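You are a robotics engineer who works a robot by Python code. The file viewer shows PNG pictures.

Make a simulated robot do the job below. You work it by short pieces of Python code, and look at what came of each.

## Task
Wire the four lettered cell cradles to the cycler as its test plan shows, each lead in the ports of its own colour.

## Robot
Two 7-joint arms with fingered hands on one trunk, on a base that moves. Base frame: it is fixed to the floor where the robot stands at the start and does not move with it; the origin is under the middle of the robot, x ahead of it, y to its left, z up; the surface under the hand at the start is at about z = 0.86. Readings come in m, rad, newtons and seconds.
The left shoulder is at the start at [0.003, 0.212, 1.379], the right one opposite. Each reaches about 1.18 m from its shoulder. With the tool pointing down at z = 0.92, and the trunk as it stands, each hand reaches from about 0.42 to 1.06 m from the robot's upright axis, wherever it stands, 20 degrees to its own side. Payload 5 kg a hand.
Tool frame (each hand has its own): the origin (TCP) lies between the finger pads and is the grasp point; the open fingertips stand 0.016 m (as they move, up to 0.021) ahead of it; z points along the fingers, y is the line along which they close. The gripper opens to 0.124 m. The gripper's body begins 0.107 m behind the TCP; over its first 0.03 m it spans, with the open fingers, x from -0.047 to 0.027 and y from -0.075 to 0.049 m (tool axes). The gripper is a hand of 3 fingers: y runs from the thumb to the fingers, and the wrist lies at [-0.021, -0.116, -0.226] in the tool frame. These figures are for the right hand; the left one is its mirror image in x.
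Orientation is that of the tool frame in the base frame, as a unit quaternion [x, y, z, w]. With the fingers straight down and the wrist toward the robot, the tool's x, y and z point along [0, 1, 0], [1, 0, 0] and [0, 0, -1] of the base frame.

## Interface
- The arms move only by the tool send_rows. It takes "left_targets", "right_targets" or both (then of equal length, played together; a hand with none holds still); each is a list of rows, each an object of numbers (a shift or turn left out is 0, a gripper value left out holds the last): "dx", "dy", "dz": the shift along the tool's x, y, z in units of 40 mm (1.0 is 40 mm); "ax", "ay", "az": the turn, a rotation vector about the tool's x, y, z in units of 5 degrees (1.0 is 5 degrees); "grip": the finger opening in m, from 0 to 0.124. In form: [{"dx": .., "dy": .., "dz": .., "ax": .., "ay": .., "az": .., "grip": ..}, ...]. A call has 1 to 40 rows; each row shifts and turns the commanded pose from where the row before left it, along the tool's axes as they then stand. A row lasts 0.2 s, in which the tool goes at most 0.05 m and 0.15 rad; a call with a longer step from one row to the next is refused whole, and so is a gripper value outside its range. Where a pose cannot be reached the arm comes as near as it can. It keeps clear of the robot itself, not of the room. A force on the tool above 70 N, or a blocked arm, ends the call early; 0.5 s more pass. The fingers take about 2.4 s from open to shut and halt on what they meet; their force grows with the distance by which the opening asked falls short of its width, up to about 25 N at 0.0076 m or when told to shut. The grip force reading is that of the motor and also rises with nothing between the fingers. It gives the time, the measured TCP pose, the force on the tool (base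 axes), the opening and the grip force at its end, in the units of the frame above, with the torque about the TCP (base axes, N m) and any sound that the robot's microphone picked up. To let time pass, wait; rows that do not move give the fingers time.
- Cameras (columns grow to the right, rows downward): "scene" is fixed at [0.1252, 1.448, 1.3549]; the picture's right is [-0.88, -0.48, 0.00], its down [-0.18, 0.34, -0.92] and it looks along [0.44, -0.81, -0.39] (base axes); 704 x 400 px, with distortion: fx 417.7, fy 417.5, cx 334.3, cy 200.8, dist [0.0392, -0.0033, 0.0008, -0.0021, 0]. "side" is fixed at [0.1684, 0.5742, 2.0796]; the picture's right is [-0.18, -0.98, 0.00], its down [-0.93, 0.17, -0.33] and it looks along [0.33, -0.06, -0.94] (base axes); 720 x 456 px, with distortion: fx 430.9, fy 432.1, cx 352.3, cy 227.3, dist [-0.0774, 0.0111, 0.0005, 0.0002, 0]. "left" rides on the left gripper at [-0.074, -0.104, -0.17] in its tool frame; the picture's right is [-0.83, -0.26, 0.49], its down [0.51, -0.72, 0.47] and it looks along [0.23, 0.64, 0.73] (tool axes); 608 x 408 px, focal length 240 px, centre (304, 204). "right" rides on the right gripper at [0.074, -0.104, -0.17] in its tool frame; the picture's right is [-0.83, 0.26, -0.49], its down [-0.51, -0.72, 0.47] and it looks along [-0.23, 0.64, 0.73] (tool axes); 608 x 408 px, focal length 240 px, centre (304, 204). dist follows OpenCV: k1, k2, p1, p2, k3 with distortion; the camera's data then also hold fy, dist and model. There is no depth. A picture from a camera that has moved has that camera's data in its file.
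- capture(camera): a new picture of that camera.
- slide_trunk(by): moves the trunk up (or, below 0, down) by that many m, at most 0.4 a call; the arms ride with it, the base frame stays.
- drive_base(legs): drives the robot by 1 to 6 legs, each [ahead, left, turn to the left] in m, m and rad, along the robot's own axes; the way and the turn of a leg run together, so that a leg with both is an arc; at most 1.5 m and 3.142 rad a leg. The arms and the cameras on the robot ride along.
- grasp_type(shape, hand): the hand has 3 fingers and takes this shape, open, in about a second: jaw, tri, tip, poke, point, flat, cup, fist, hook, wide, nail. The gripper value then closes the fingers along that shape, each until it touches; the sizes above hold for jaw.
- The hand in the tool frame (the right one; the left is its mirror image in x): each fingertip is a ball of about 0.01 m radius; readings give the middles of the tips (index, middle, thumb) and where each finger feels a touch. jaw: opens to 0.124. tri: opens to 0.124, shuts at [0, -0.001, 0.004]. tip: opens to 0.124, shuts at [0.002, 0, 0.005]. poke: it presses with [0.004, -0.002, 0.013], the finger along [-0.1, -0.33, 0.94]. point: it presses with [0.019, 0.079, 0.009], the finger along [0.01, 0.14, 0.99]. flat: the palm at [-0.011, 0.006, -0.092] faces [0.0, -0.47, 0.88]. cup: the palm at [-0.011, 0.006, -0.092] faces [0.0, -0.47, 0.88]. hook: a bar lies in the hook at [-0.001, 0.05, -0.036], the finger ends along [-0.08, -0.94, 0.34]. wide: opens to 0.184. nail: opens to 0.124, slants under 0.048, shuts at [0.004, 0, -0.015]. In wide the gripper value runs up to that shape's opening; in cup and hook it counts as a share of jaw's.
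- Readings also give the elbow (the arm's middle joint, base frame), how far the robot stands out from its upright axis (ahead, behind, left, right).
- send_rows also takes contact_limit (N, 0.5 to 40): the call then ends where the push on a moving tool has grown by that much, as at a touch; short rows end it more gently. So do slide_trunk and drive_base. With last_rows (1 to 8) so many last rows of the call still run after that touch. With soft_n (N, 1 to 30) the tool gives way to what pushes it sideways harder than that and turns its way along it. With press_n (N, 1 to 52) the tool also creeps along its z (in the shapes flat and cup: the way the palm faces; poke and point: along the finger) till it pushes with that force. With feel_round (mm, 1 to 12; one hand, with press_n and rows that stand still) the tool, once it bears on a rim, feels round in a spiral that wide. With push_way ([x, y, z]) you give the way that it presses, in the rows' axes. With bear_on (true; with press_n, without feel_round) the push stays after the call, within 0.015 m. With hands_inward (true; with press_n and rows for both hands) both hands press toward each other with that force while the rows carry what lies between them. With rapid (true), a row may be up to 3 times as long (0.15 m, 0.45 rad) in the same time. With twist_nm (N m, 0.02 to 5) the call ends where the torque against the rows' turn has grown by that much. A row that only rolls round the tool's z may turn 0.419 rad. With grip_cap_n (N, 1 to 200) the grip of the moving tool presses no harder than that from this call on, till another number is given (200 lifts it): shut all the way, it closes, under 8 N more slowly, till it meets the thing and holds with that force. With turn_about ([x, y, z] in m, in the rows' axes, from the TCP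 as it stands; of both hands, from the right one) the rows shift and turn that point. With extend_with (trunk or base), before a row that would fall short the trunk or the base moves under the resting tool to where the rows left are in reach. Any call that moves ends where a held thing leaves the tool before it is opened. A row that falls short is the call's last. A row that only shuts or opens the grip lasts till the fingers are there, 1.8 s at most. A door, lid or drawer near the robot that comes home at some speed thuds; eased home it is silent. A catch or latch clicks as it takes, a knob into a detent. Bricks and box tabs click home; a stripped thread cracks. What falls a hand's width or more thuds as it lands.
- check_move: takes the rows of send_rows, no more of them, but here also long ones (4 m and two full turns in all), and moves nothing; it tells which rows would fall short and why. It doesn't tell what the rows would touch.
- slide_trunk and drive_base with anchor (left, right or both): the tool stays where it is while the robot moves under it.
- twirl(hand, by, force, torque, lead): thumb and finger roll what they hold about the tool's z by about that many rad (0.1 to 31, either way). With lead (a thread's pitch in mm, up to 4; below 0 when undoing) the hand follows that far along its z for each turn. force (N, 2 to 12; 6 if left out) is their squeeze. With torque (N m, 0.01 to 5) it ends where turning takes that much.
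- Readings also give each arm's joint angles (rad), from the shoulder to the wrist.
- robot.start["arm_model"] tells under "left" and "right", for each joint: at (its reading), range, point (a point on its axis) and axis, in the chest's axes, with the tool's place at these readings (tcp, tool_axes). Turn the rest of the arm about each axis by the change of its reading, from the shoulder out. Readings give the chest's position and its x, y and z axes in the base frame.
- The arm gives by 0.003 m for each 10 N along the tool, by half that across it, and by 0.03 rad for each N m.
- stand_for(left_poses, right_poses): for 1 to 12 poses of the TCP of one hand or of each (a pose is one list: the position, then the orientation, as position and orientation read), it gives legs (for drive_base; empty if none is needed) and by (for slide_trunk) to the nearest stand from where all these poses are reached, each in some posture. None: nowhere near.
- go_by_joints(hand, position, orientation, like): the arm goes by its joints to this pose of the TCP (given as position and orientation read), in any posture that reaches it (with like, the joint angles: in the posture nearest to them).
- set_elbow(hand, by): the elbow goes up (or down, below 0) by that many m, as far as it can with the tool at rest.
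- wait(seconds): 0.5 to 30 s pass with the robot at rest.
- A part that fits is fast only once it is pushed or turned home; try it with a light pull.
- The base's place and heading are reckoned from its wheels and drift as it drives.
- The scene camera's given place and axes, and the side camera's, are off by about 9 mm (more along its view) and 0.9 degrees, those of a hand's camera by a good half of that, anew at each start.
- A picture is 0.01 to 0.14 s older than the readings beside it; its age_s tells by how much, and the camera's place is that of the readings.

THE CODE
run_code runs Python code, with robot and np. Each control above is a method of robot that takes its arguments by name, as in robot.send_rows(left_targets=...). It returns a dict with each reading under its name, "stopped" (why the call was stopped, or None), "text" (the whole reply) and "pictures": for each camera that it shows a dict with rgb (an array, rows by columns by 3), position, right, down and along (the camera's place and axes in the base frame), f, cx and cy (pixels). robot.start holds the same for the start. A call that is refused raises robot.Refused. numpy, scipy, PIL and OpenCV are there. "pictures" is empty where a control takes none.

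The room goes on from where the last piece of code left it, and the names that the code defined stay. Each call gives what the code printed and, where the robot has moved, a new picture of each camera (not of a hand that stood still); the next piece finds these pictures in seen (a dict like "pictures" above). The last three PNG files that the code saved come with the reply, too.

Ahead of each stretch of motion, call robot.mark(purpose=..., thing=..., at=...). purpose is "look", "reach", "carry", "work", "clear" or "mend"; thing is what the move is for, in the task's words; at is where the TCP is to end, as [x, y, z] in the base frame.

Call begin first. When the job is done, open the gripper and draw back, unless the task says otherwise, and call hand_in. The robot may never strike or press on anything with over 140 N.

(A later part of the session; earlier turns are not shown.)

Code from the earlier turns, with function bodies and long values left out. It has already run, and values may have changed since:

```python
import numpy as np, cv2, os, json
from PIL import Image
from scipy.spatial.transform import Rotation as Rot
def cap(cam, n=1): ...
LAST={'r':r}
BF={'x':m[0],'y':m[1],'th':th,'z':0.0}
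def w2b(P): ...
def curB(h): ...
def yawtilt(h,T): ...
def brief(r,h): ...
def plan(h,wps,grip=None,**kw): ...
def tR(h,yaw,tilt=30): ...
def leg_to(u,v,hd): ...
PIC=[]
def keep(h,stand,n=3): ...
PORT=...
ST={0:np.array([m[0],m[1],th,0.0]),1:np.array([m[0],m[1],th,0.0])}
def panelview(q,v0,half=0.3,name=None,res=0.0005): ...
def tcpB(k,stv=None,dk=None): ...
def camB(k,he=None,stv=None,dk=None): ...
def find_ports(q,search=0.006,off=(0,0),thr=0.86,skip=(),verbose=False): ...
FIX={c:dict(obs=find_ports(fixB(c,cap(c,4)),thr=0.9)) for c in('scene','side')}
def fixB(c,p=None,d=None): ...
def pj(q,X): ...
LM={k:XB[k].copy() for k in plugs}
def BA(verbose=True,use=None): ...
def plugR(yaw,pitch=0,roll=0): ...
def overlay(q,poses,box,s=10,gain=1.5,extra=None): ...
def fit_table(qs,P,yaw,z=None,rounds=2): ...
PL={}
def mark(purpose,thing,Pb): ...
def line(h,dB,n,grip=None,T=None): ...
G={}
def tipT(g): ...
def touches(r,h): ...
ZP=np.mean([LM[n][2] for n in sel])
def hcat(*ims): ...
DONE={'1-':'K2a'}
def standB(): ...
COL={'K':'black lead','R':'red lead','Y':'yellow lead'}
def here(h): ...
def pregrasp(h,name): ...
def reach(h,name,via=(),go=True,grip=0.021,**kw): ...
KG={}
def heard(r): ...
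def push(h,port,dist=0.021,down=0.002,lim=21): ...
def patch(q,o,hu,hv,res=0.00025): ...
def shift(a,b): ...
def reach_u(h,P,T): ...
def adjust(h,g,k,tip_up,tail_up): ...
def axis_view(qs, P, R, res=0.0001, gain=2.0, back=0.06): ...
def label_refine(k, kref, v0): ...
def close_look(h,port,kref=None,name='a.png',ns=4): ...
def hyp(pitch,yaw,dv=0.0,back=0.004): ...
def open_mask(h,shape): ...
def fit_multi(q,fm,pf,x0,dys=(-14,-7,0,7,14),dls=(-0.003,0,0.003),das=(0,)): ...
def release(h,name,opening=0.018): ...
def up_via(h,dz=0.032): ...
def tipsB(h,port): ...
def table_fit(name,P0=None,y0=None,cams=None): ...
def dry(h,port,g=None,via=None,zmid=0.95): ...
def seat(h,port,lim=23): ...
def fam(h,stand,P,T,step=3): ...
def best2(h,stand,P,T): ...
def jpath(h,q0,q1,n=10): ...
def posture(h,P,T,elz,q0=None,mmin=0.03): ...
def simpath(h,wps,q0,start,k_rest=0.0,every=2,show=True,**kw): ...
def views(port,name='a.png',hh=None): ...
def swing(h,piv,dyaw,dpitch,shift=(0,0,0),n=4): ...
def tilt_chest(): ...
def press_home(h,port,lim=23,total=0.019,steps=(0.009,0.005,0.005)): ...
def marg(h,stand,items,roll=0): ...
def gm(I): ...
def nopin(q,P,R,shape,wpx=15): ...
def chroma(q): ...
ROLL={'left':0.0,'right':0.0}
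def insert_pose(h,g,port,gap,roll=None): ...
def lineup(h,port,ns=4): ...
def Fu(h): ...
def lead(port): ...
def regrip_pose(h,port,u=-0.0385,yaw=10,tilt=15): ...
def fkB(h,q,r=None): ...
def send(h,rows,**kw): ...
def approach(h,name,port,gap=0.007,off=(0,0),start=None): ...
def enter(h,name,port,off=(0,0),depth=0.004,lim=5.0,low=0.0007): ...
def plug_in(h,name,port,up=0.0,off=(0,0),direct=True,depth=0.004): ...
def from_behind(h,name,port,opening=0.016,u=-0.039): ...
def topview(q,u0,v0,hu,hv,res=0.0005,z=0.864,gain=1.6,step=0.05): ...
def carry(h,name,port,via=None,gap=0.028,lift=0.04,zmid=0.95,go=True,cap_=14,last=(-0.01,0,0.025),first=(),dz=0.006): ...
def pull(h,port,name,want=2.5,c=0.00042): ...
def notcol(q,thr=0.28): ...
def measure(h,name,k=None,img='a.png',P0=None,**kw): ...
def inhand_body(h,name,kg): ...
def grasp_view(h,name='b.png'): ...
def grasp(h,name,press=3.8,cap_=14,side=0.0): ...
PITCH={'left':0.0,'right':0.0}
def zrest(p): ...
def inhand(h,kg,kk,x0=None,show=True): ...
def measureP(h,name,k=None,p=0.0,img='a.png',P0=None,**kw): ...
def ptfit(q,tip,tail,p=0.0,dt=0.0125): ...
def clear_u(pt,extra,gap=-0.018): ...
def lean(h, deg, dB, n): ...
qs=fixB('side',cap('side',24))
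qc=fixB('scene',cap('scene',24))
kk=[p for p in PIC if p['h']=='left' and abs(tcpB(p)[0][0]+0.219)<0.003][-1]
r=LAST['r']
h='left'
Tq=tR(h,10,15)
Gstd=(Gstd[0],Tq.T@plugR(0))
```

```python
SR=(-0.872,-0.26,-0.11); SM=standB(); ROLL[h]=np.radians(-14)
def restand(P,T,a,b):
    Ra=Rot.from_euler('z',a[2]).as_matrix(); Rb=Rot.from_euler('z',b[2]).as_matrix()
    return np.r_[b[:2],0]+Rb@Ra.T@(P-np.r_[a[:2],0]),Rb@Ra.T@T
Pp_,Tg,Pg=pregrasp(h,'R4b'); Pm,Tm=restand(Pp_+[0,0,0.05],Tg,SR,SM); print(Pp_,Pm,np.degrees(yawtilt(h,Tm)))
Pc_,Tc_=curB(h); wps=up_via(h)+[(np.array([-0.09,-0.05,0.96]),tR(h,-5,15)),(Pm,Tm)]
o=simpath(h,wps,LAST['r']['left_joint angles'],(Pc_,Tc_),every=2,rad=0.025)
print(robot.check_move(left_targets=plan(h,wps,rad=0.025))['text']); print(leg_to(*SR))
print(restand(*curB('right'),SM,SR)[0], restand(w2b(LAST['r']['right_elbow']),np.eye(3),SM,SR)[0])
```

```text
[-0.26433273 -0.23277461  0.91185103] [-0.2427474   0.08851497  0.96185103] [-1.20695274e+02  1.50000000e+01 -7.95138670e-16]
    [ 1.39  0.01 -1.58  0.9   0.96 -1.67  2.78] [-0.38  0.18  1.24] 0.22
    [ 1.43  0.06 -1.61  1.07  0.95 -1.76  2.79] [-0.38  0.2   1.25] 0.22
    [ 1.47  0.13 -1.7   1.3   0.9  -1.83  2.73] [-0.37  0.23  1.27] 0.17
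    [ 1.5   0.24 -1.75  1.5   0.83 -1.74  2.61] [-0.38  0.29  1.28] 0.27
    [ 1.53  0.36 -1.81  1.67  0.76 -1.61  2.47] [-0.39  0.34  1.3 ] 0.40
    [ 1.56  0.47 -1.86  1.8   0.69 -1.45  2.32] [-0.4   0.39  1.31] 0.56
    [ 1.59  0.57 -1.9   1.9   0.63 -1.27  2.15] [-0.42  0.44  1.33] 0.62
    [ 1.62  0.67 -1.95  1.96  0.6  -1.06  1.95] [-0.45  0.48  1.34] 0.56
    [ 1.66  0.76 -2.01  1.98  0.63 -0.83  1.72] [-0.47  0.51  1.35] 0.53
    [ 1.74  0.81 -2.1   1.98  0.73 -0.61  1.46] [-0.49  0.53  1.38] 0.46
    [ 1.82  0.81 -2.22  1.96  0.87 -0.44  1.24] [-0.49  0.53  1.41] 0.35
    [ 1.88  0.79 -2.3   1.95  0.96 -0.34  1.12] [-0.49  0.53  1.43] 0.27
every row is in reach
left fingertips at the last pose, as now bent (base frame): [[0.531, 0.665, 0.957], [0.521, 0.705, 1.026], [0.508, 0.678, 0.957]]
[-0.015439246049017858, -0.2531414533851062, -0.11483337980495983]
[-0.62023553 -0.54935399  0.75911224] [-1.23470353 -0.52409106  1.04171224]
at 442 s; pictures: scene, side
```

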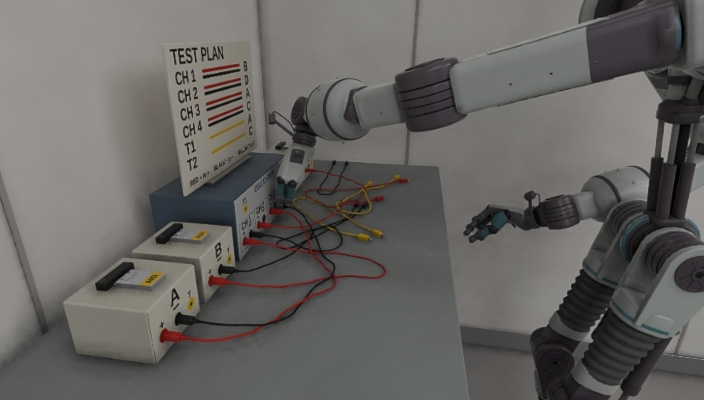

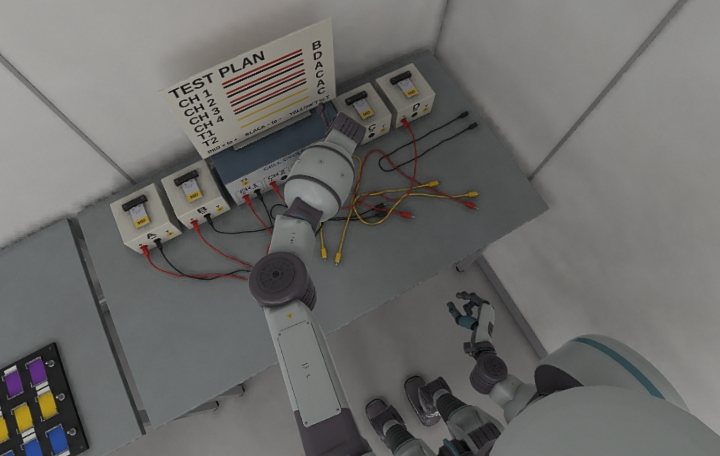

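```python
Image.fromarray(overlay(qs,[],(440,230,600,380),6,gain=1.6,extra=[np.array([[u,v,0.0]]) for u in(-0.5,-0.6,-0.7,-0.8,-0.9) for v in(-0.62,-0.67,-0.72)])).save('a.png')
```

```text
at 442 s; pictures: a.png
```

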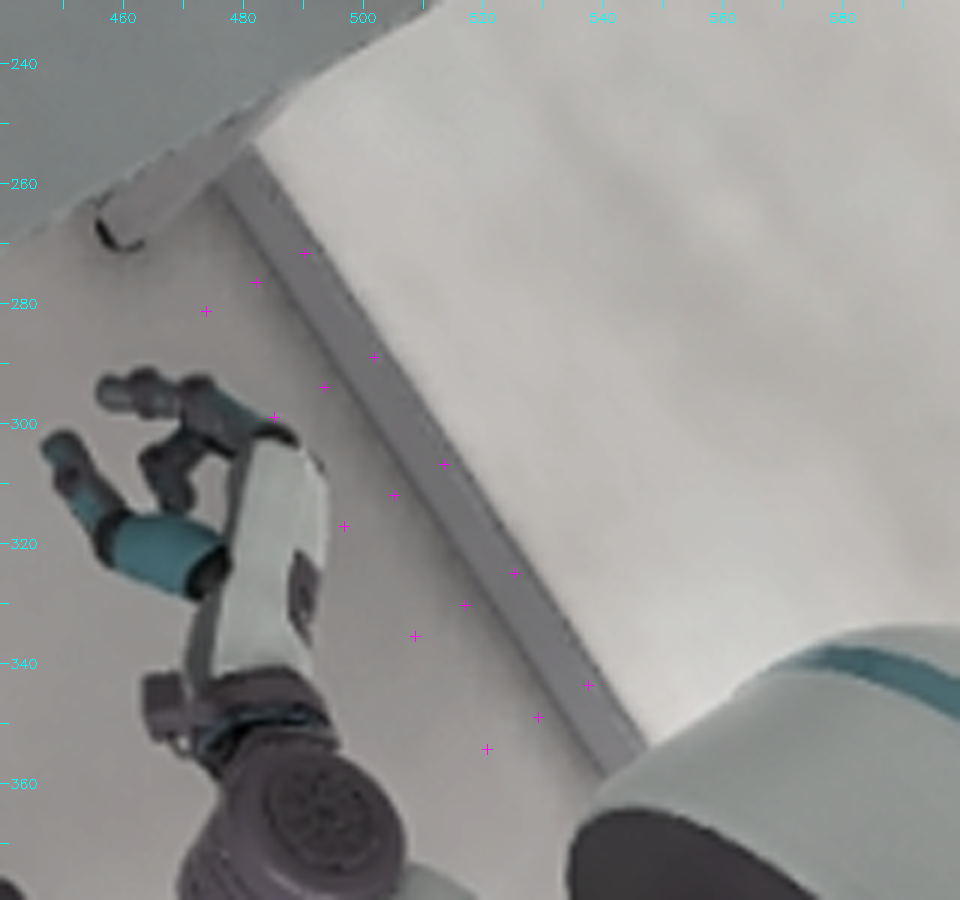

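```python
release(h,'K1b',0.016)
wps=up_via(h)+[(np.array([-0.09,-0.05,0.96]),tR(h,-5,15)),(Pm,Tm)]
rows=plan(h,wps,rad=0.025,grip=0.019,start=here(h)); mark('reach',COL['R'],Pg); r=send(h,rows)
r=robot.drive_base(legs=[leg_to(*SR)]); LAST['r']=r; brief(r,h); print(r['stopped'],standB(),r['stands out'])
ST[3]=ST[2].copy(); k=keep(h,3,4)
panelview(camB(k),-0.3,0.25,name='a.png')
```

```text
t 443.9 left stopped None | B [-0.0216 -0.0668  0.9036] yaw 9.5 tilt 14.9 roll -12.5 | F [ 0.5 -4.   3.3] w 0.0174 gf 0.0 | q [1.379, -0.019, -1.588, 0.827, 0.949, -1.637, 2.744] el [-0.39  0.16  1.24]
    left_touch: [[-0.0061, 0.038, -0.0049], -, -] / left joints allow a turn about the tool's z of: [4.363, -0.698]
t 449.7 left stopped None | B [-0.2433  0.0904  0.9625] yaw -120.3 tilt 14.8 roll 0.2 | F [-1.  -0.1 -0.1] w 0.022 gf 0.0 | q [1.822, 0.82, -2.227, 1.932, 1.021, -0.377, 1.018] el [-0.5   0.53  1.41]
    left joints allow a turn about the tool's z of: [0.175, -2.443]
t 452.9 left stopped None | B [-0.2617 -0.2342  0.9609] yaw -126.6 tilt 14.9 roll 0.1 | F [ 1.1 -1.3 -0.8] w 0.022 gf 0.1 | q [1.822, 0.82, -2.227, 1.932, 1.021, -0.377, 1.018] el [-0.47  0.24  1.41]
None (np.float64(-0.8720837098971692), np.float64(-0.2652080459335542), np.float64(-0.10316662019504017)) [0.679, 0.413, 0.636, 0.373]
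at 453 s; pictures: scene, right, left, side, a.png
```

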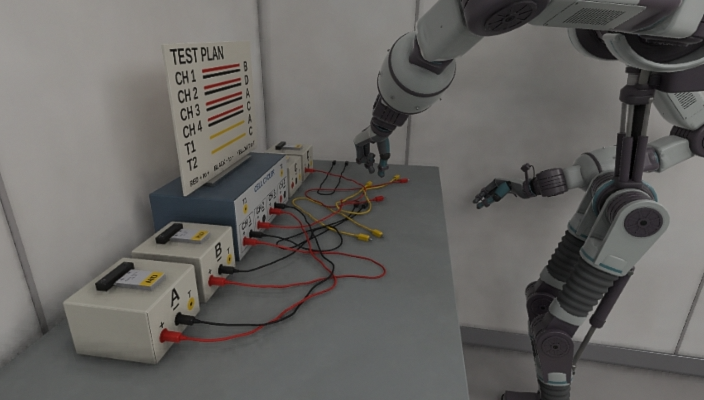

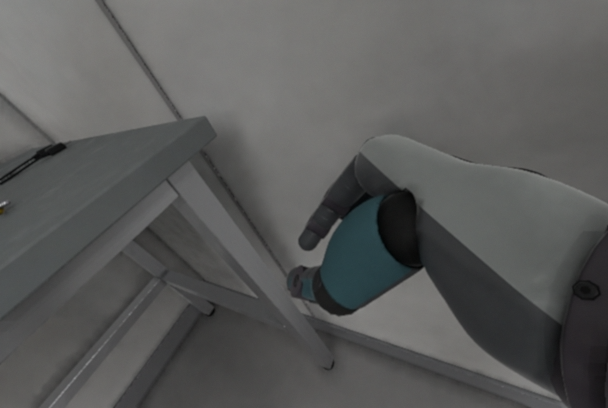

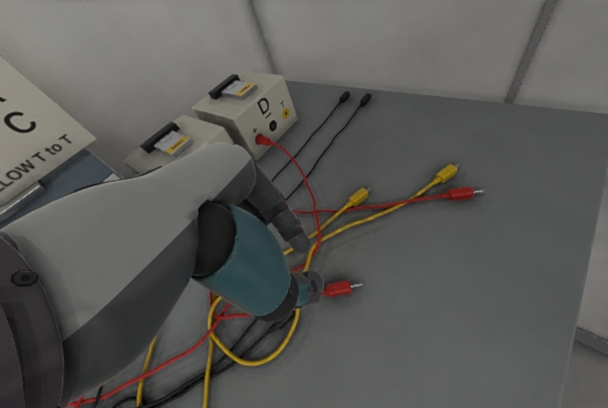

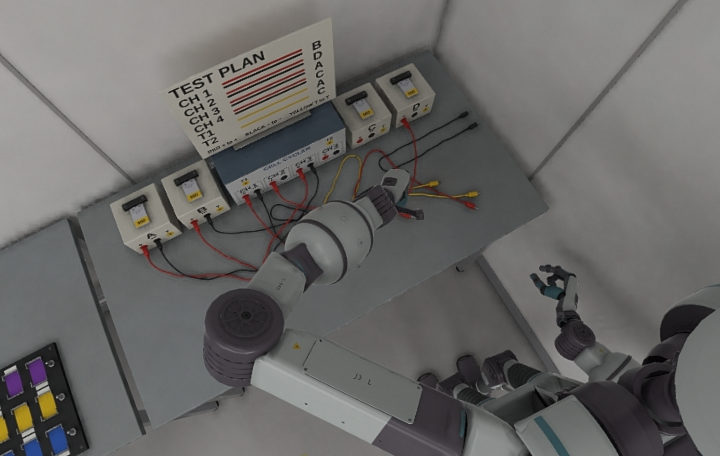

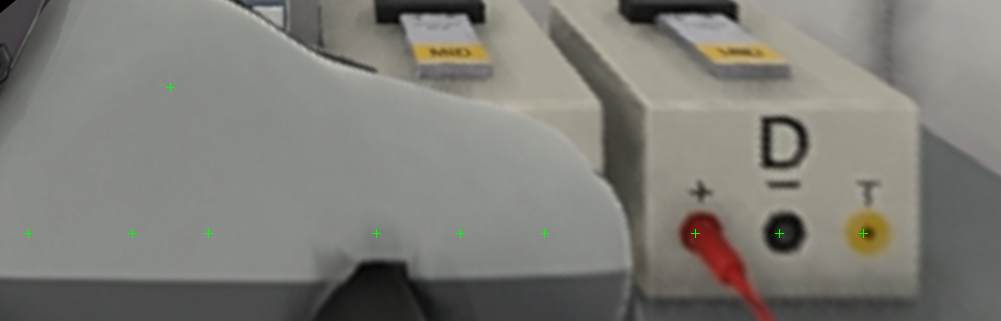

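```python
q=camB(k); k['obs']=find_ports(q,search=0.008,skip=DONE,verbose=True,thr=0.85); print(k['obs'].keys(), list(LM), list(FIX['side'].get('lm',{})))
k['lm']={}; ims=[]
for n in ['R4b','R4a','Y2b','K4a','K4b']:
    P1,y1,rm=fit_table([q],PL[n][0],PL[n][1],rounds=3); print(n,((P1-PL[n][0])*1e3).round(1),'%.1f'%np.degrees(y1-PL[n][1]),'rms %.1f'%rm)
    c=pj(q,P1)[0]; ims.append(overlay(q,[(P1,plugR(y1))],(c[0]-24,c[1]-16,c[0]+24,c[1]+16),6,gain=1.8)); k['lm'][n+'_3']=c
Image.fromarray(hcat(hcat(hcat(ims[0],ims[1]),hcat(ims[2],ims[3])),ims[4])).save('a.png')
```

```text
C+ cc 0.181 False [-2.3  2.2]
    C- cc -0.014 False [ 2.  -6.6]
    CT cc 0.153 False [-7.4 -4.5]
    D- cc 0.977 True [-2.3  0.2]
    DT cc 0.989 True [-2.1 -0. ]
    T2 cc 0.293 False [6.8 2.8]
dict_keys(['D-', 'DT']) ['R1a', 'R1b', 'K1a', 'K1b', 'R2a', 'R2b', 'K2a', 'K2b', 'Y1a', 'Y1b', 'K3a', 'K3b', 'R3a', 'R3b', 'R4a', 'R4b', 'Y2a', 'Y2b', 'K4a', 'K4b'] ['R1a', 'R1b', 'K1a', 'K1b', 'R2a', 'R2b', 'K2a', 'K2b', 'K3a', 'K3b', 'R3a', 'R3b', 'R4a', 'R4b', 'Y2a', 'Y2b', 'K4a', 'K4b']
R4b [-1.7 -2.5  0. ] -4.1 rms 12.3
R4a [ 1.3 -0.9  0. ] -6.6 rms 11.1
Y2b [ 1.2 -2.8  0. ] 0.4 rms 9.6
K4a [-0.4 -1.8  0. ] -0.1 rms 5.0
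K4b [ 0.2 -1.5  0. ] 0.9 rms 4.9
at 453 s; pictures: a.png
```

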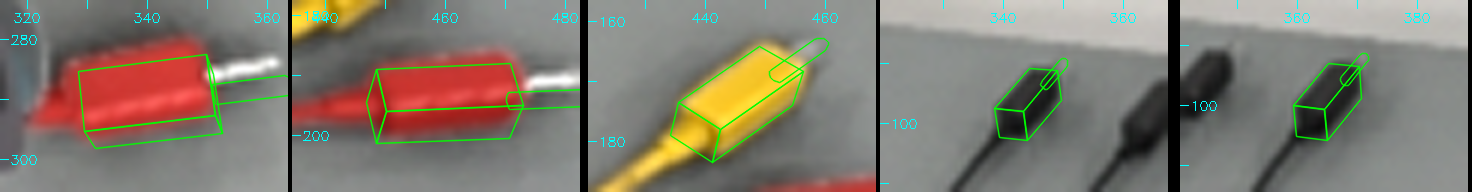

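```python
k['lm']={n:k['lm'][n+'_3'] for n in('K4a','K4b')}
ST[3][:2]+=Rot.from_euler('z',ST[3][2]).apply([0,-0.002,0])[:2]; BF.update(x=ST[3][0],y=ST[3][1]); K3PIC=k
_=measure(h,'R4b',k=k,img='b.png')
Pp_,Tg,Pg=pregrasp(h,'R4b'); mark('reach',COL['R'],Pg); r=send(h,plan(h,[(Pp_,Tg)],start=here(h),vmax=0.025))
k=measure(h,'R4b')
```

```text
R4b [-0.2734 -0.2463  0.8655] yaw -135.6 rms 2.8 moved [ 1.4 -1.4  0. ] 0.7
t 455.0 left stopped None | B [-0.2627 -0.2339  0.9156] yaw -126.6 tilt 14.6 roll 0.5 | F [1.1 0.5 0.2] w 0.022 gf 0.0 | q [1.696, 0.815, -2.166, 1.887, 0.899, -0.379, 1.065] el [-0.47  0.24  1.36]
    left joints allow a turn about the tool's z of: [0.175, -2.443]
   refine n=2 [ 0.2  0.3  0.3  0.   0.2 -0.2] rms px 0.04
    R4b [-0.2743 -0.2469  0.8655] yaw -134.9 rms 4.6 moved [-0.8 -0.6  0. ] 0.7
at 455 s; pictures: scene, left, side, b.png, a.png
```

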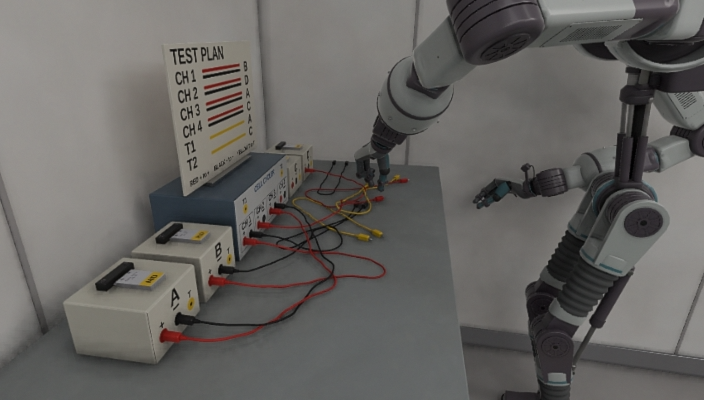

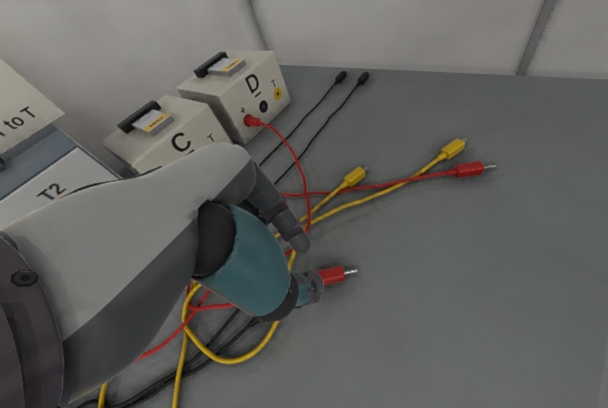

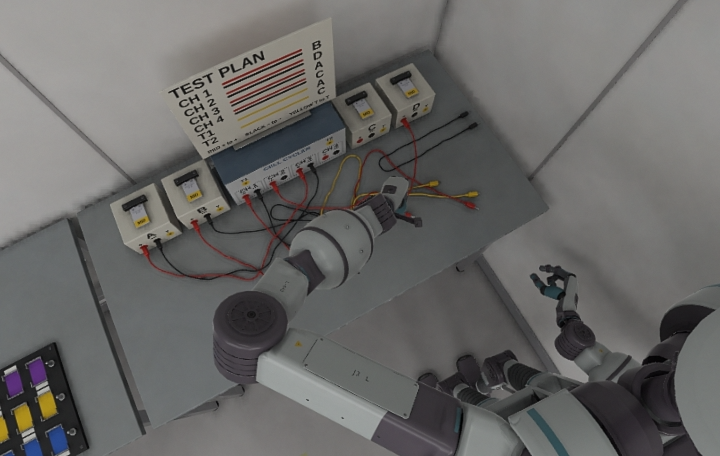

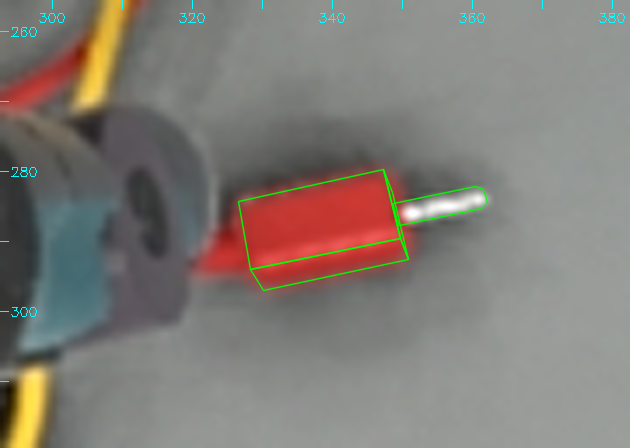

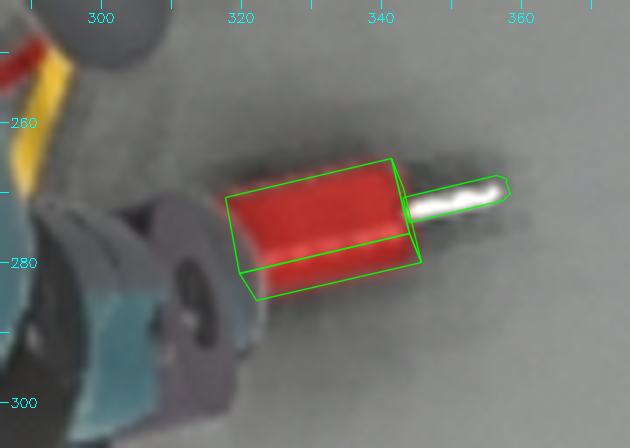

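```python
name,port='R4b','4+'; ROLL[h]=np.radians(-12)
ok=grasp(h,name); print(ok)
if ok:
    Pc_,Tc_=here(h); Pv,Tv=np.array([-0.15,-0.14,0.945]),tR(h,-35,15)
    wps=[(Pc_+[0,0,0.04],Tc_),(np.array([-0.235,-0.2,0.945]),tR(h,-90,15)),(Pv,Tv)]
    rows=plan(h,wps,start=(Pc_,Tc_),rad=0.022,wmax=0.125,vmax=0.035); c=robot.check_move(left_targets=rows); print(len(rows),c['text'][:200])
    if c['text'].startswith('every row is in reach'):
        mark('carry',COL['R'],insert_pose(h,G[h],port,0.028)[0]); r=send(h,rows,grip_cap_n=14); touches(r,h)
        k=keep(h,3,4); k['obs']=find_ports(camB(k),search=0.006,skip=DONE,verbose=True,thr=0.9); panelview(camB(k),-0.15,0.3,name='a.png')
```

```text
t 456.2 left stopped None | B [-0.2687 -0.242   0.8815] yaw -126.0 tilt 15.4 roll -0.4 | F [-0.8 -0.2 -0.5] w 0.022 gf 0.1 | q [1.628, 0.789, -2.15, 1.848, 0.834, -0.367, 1.117] el [-0.46  0.23  1.34]
    left joints allow a turn about the tool's z of: [0.349, -2.443]
t 458.9 left stopped None | B [-0.2693 -0.2427  0.8763] yaw -126.0 tilt 15.3 roll -0.3 | F [-0.3 -0.8  5.3] w 0.0083 gf 11.2 | q [1.616, 0.787, -2.145, 1.841, 0.831, -0.365, 1.115] el [-0.47  0.22  1.34]
    left_touch: [[-0.0021, 0.0056, 0.0051], -, [0.0025, -0.012, 0.0081]] / left joints allow a turn about the tool's z of: [0.349, -2.443]
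   tips [-0.003, 0.0117, 0.005] [-0.0002, -0.0162, 0.0036] mid [0.0121, -0.0037, -0.069] | tip z [np.float64(0.8722), np.float64(0.873)] touch z [np.float64(0.8719), None, np.float64(0.8679)]
   refine n=5 [ 0.5 -1.   0.6 -1.5  1.9  0.9] rms px 0.08
   in hand [-0.0044 -0.0008  0.0136] skew -12.9 tip [-0.0302 -0.0069  0.0207] rms 3.3 tcp z 0.8775 chest 0.1100
True
17 every row is in reach
left fingertips at the last pose, as now bent (base frame): [[0.688, 0.495, 0.937], [0.651, 0.489, 1.005], [0.677, 0.469, 0.938]]
t 462.9 left stopped None | B [-0.1496 -0.1404  0.9436] yaw -34.8 tilt 15.1 roll 0.1 | F [ 0.8 -0.9  1. ] w 0.0072 gf 6.3 | q [1.426, 0.724, -1.721, 1.801, 0.642, -1.546, 2.379] el [-0.46  0.2   1.27]
    left_touch: [[-0.0016, 0.0055, 0.0054], -, [-0.0009, -0.0074, 0.0038]] / left joints allow a turn about the tool's z of: [6.283, -1.047]
   tips [-0.003, 0.0117, 0.005] [-0.0002, -0.0162, 0.0036] mid [0.0119, -0.0033, -0.0722] | tip z [np.float64(0.9396), np.float64(0.9402)] touch z [np.float64(0.9388), None, np.float64(0.9402)]
    AT cc 0.940 True [ 4.2 -3.1]
    BT cc 0.967 True [ 1.9 -3. ]
    2- cc 0.972 True [-0.4 -1.3]
    4+ cc 0.986 True [-1.  -0.8]
    4- cc 0.985 True [-1.1 -0.7]
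    C+ cc 0.990 True [-1.4 -0.4]
    C- cc 0.983 True [-1.2 -0.2]
    CT cc 0.592 True [-0.9 -0.3]
    T1 cc 0.971 True [ 0.2 -1.3]
    T2 cc 0.983 True [-1.1 -0.8]
at 463 s; pictures: scene, right, left, side, b.png, a.png
```

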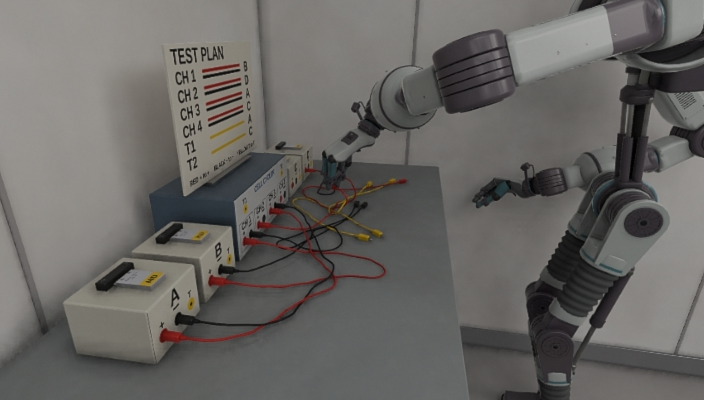

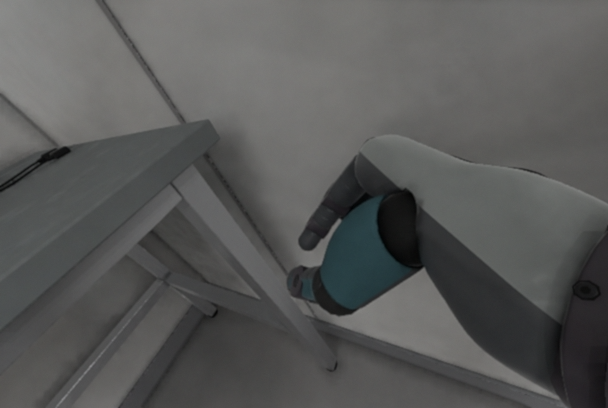

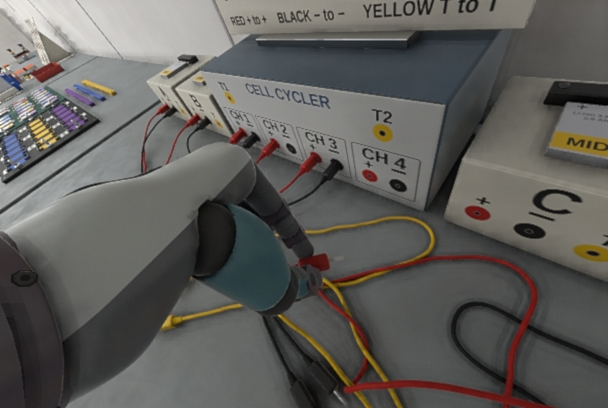

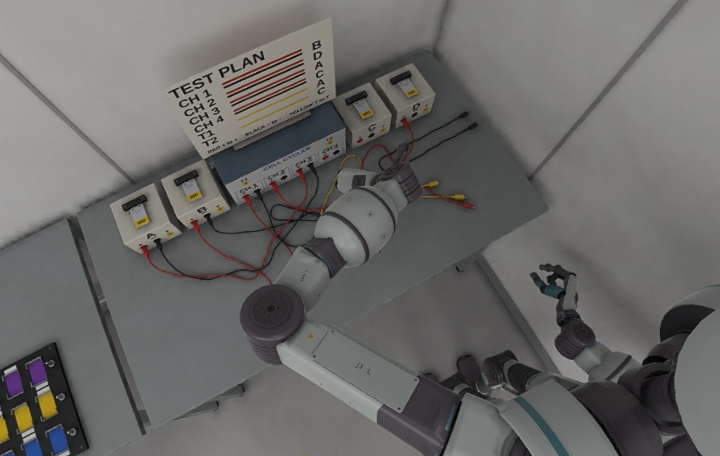

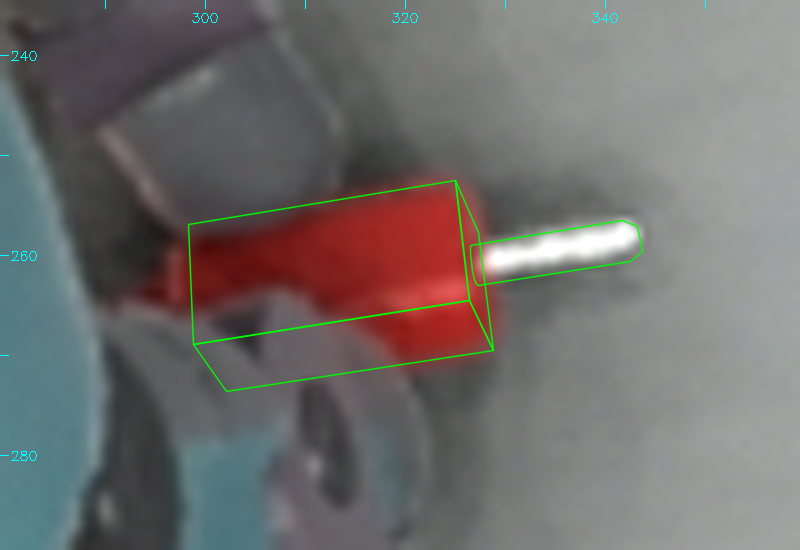

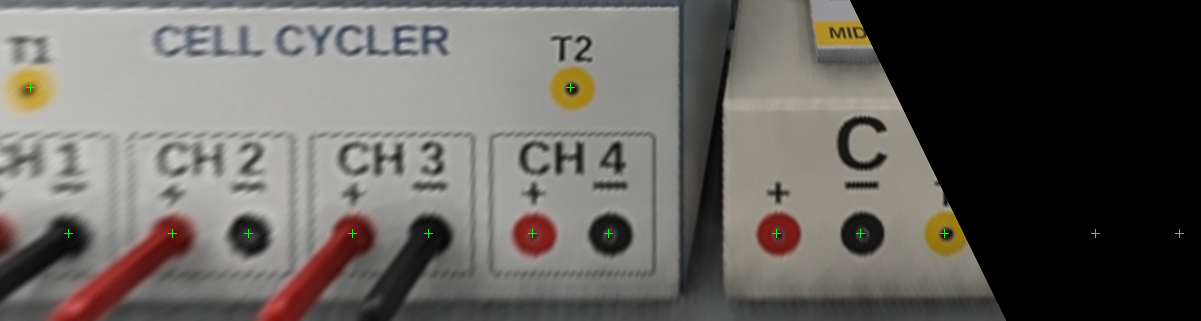

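```python
for n in('AT','BT'): k['obs'].pop(n,None) if False else None
print({n:(PORT[n]*1e3).round(1).tolist() for n in('4+','C-','D-','T2')})
BA(); print({n:(PORT[n]*1e3).round(1).tolist() for n in('4+','C-','D-','T2')}, (k['dk']*1e3).round(1))
G[h]=inhand(h,KG[h],k)
Pi,Ti=insert_pose(h,G[h],port,0.028); Pi=Pi+[0,0,0.004]
rows=plan(h,[(Pi+[-0.015,0,0.02],Ti),(Pi,Ti)],start=here(h),rad=0.022,wmax=0.125,vmax=0.035); c=robot.check_move(left_targets=rows+line(h,[0.055,0,-0.003],4,T=Ti)); print(len(rows),c['text'][:200])
if c['text'].startswith('every row is in reach'):
    mark('carry',COL['R'],Pi); r=send(h,rows,grip_cap_n=14); touches(r,h); k=lineup(h,port)
```

```text
{'4+': [0.0, -116.0, 893.4], 'C-': [0.0, -279.8, 893.4], 'D-': [0.1, -439.7, 893.4], 'T2': [0.0, -135.0, 966.7]}
rms [0.4 0.4 0.5 0.5 0.3 0.4 0.4 0.5 0.7 0.5 0.4 0.5 0.5 0.6 0.4 0.6 0.8 0.5
 0.4 0.4 1.  0.8 0.6 1.5 0.3 0.7 0.5 0.7 0.5 0.4 0.7 1.1 0.3 0.4 0.3 0.4
 0.4 0.3 0.4 0.3 0.3 0.2 0.3 0.4 0.3 0.4 0.3 0.4 0.4 1.1 1.1 0.5 0.5 0.3
 0.2 0.5 0.3 0.4 0.4 0.3 0.3 0.5 0.4 0.3 0.4 0.5 0.3 0.5 0.5 0.6 0.4 0.4
 0.3 0.4 0.5 0.5]
left [ 0.13 -0.11  0.26] [-2.4 -6.9 -3.5] sd [0.03 0.02 0.03] [0.2 0.4 0.4]
right [ 0.44  0.   -0.02] [ 1.4 -1.9 -1.8] sd [0.02 0.02 0.03] [0.2 0.4 0.4]
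PM [-0.1  0.2  0.9  0.4 -0.4 -0.6 -0.1 -0.1  0.   0. ] sd z 0.6 plug z 0.8658 stand [ 7.767e-01  6.639e-01  3.323e-01 -1.000e-04] sd [0.5 0.4 1.2 0.2]
{'4+': [0.0, -116.0, 894.1], 'C-': [0.0, -279.8, 894.1], 'D-': [0.0, -439.6, 894.1], 'T2': [0.0, -135.0, 967.3]} [ 0.3 -0.2 -0.2  0.3 -0.   0. ]
   in hand [-0.0054 -0.0017  0.0134] skew -8.3 tip [-0.0317 -0.0057  0.0207] rms 5.4 [5.1 5.1 5.1 6.5 5.1] tcp z at grasp 0.8770
10 every row is in reach
left fingertips at the last pose, as now bent (base frame): [[0.803, 0.565, 0.897], [0.774, 0.551, 0.97], [0.812, 0.54, 0.903]]
t 465.5 left stopped None | B [-0.0645 -0.1128  0.9084] yaw 8.6 tilt 13.8 roll -12.6 | F [-0.5  0.7  0.3] w 0.0077 gf 6.3 | q [1.335, 0.539, -1.518, 1.302, 0.932, -1.656, 2.728] el [-0.43  0.12  1.24]
    left_touch: [[-0.0026, 0.0045, 0.0049], -, [-0.0004, -0.0083, 0.0046]] / left joints allow a turn about the tool's z of: [6.283, -0.524]
   tips [-0.003, 0.0117, 0.005] [-0.0002, -0.0162, 0.0036] mid [0.0119, -0.0033, -0.0722] | tip z [np.float64(0.9018), np.float64(0.9085)] touch z [np.float64(0.9033), None, np.float64(0.9059)]
   refine n=2 [-0.6 -0.6  0.   0.2 -0.6  0.1] rms px 0.11
   in hand [-0.0055 -0.0016  0.0134] skew -10.1 tip [-0.0316 -0.0065  0.0206] rms 5.6 [5.8 5.8 5.7 5.8 5.8] tcp z at grasp 0.8770
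   tip moved in hand [ 0.1 -0.8 -0. ] tip-port [-28.   -1.5   3.3] ['4-', 'T2'] chest 0.1087
at 466 s; pictures: scene, left, side, a.png
```

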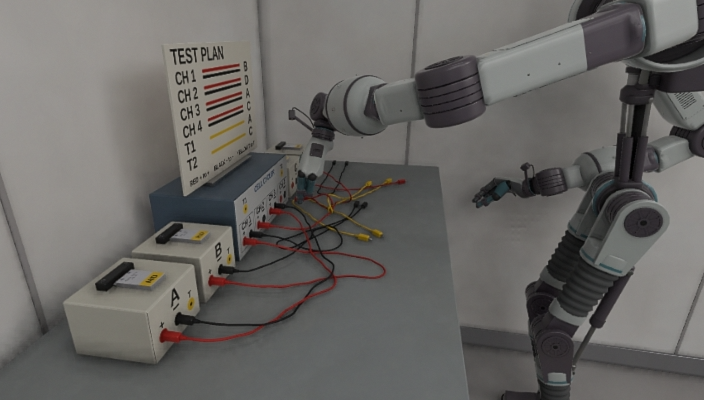

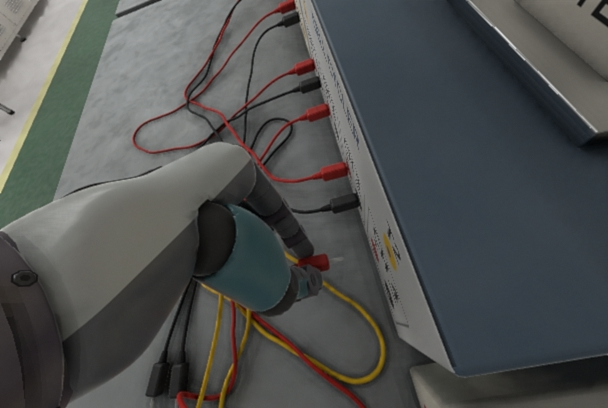

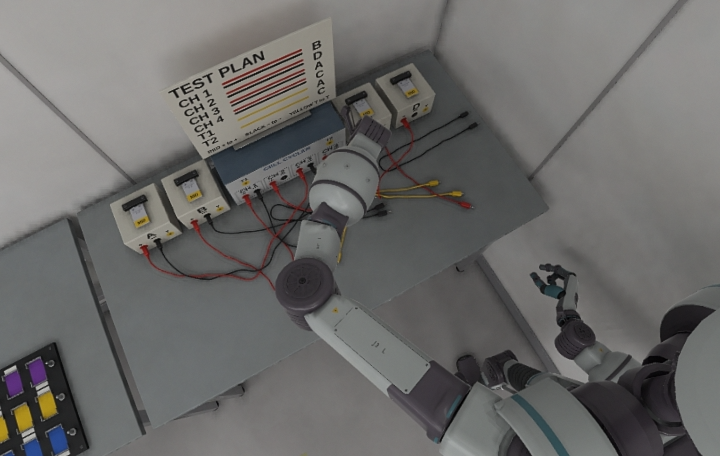

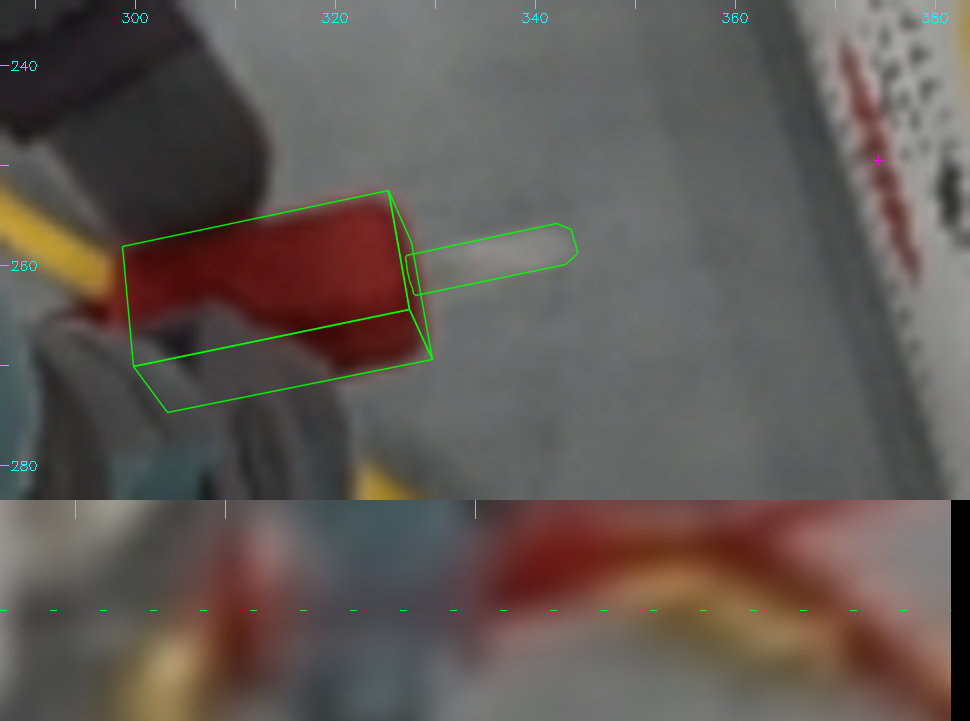

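```python
ok=plug_in(h,name,port,up=0.0003,depth=0.0038)
```

```text
t 467.7 left stopped None | B [-0.0425 -0.1119  0.9035] yaw 10.3 tilt 13.6 roll -12.0 | F [-0.3  0.2  0.3] w 0.0077 gf 5.9 | q [1.339, 0.49, -1.51, 1.192, 0.93, -1.649, 2.698] el [-0.42  0.1   1.23]
    left_touch: [[-0.0021, 0.005, 0.0049], -, [-0.0013, -0.0085, 0.0033]] / left joints allow a turn about the tool's z of: [6.283, -0.698]
   tip [-6.   1.5 -1.5] chest 0.1090
t 469.4 left stopped None | B [-0.0346 -0.113   0.9046] yaw 10.3 tilt 13.4 roll -11.8 | F [-5.3 -0.2  0.8] w 0.0089 gf 12.8 | q [1.353, 0.473, -1.527, 1.155, 0.944, -1.634, 2.686] el [-0.42  0.09  1.24]
    left_touch: [[-0.0028, 0.0053, 0.0051], -, [-0.001, -0.0087, 0.0047]] / left joints allow a turn about the tool's z of: [6.283, -0.698]
   tip [ 1.9  0.5 -0.6]
NOT SEATED
at 470 s; pictures: scene, left, side, a.png
```

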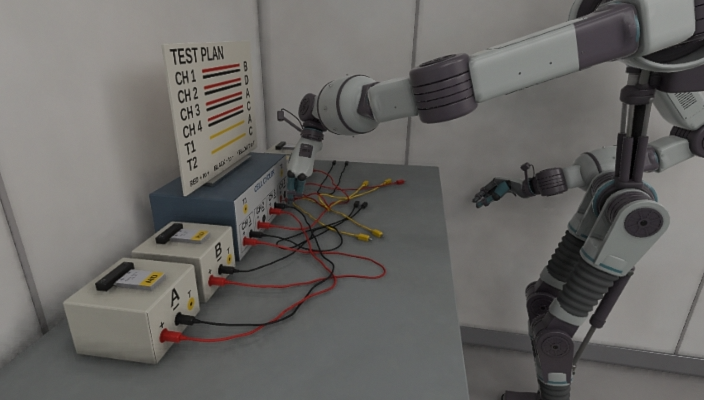

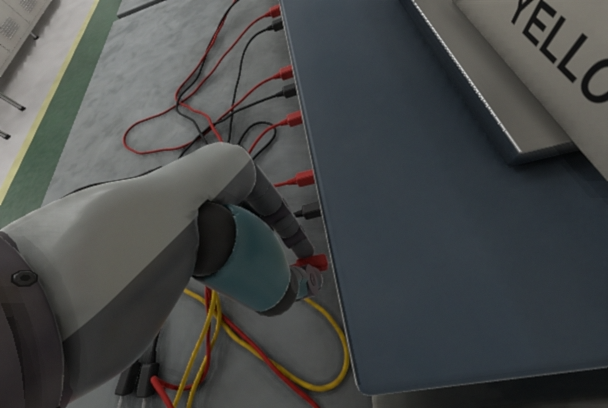

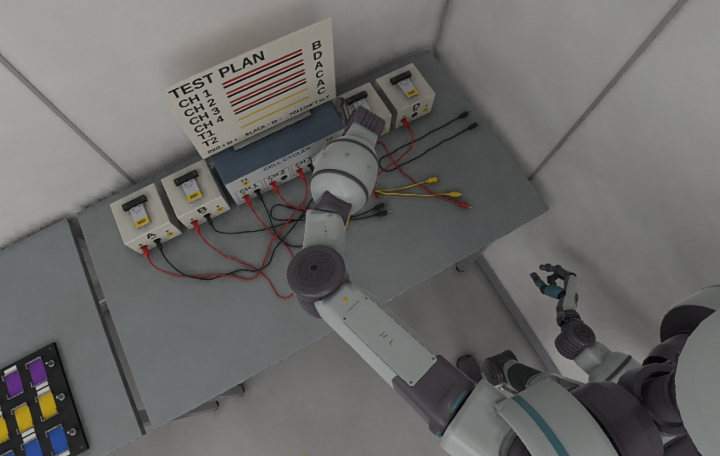

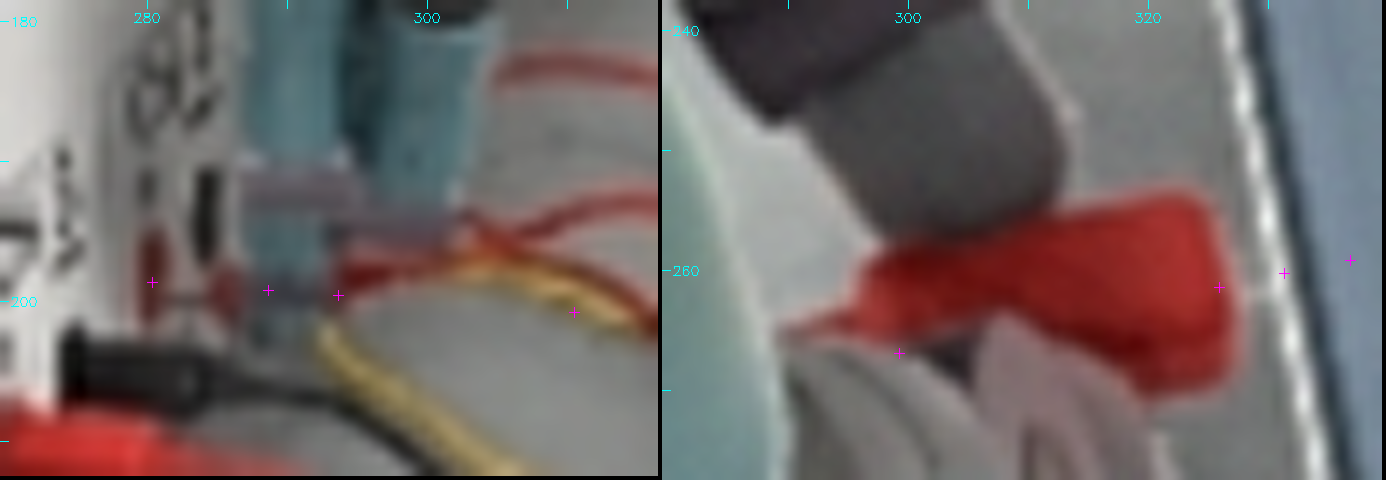

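```python
qc=fixB('scene',cap('scene',24)); k=keep(h,3,8); k['obs']={}; q=camB(k); P_,T_=tcpB(k)
def pivot(g,deg,dz=0.0,dy=0.0,yaw=0.0,dx=0.0):
    c=np.array([-0.0015,0,0.0055]); R_=Rot.from_rotvec(g[1][:,1]*np.radians(deg)).as_matrix(); R2=Rot.from_rotvec(g[1][:,2]*np.radians(yaw)).as_matrix()@R_
    return (c+R2@(g[0]-c)+g[1]@np.array([dx,dy,dz]),R2@g[1])
def show2(gs,name='a.png',zs=18):
    ims=[];ims2=[]; c=pj(qc,P_+T_@G[h][0])[0]
    for g in gs:
        gB=[] if g is None else [(P_+T_@g[0],T_@g[1])]; ex=[] if g is None else [(gB[0][0]-gB[0][1][:,0]*d)[None] for d in(0.02,0.028,0.036)]
        if g is not None: print('tip-port',((P_+T_@tipT(g)-PORT[port])*1e3).round(1),'pitch %.1f yaw %.1f'%(np.degrees(np.arcsin(gB[0][1][2,0])),np.degrees(np.arctan2(gB[0][1][1,0],gB[0][1][0,0]))))
        ims.append(overlay(qc,gB,(c[0]-16,c[1]-8,c[0]+22,c[1]+7),zs,gain=2.6,extra=ex)); ims2.append(overlay(q,gB,(284,247,350,277),9,gain=2.2,extra=ex))
    Image.fromarray(hcat(np.vstack(ims),np.vstack(ims2))).save(name)
show2([None,pivot(G[h],0),pivot(G[h],6),pivot(G[h],11)])
```

```text
tip-port [ 1.4  0.2 -0.7] pitch -0.0 yaw -0.0
tip-port [ 0.6 -0.5 -4.1] pitch -5.9 yaw -1.2
tip-port [-0.4 -1.  -6.9] pitch -10.8 yaw -2.3
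at 470 s; pictures: a.png
```

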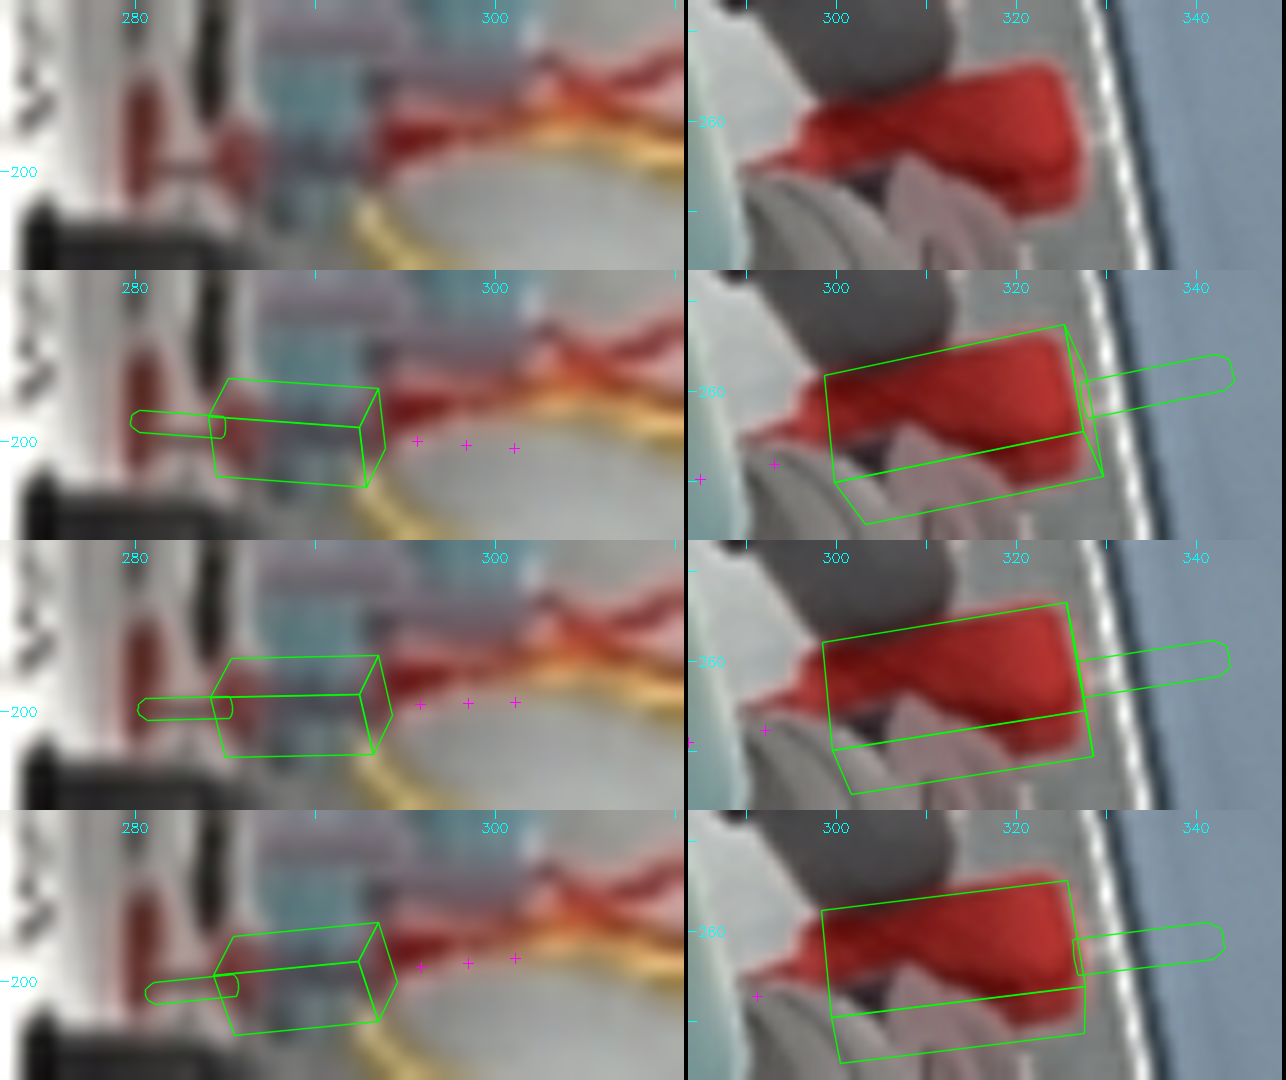

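```python
show2([pivot(G[h],9,0.0020),pivot(G[h],11,0.0032,dx=-0.0007),pivot(G[h],14,0.0046,dx=-0.0007),None])
```

```text
tip-port [-0.  -0.4 -3.9] pitch -8.8 yaw -1.8
tip-port [-1.1 -0.4 -3.8] pitch -10.8 yaw -2.3
tip-port [-1.8 -0.4 -4. ] pitch -13.7 yaw -2.9
at 470 s; pictures: a.png
```

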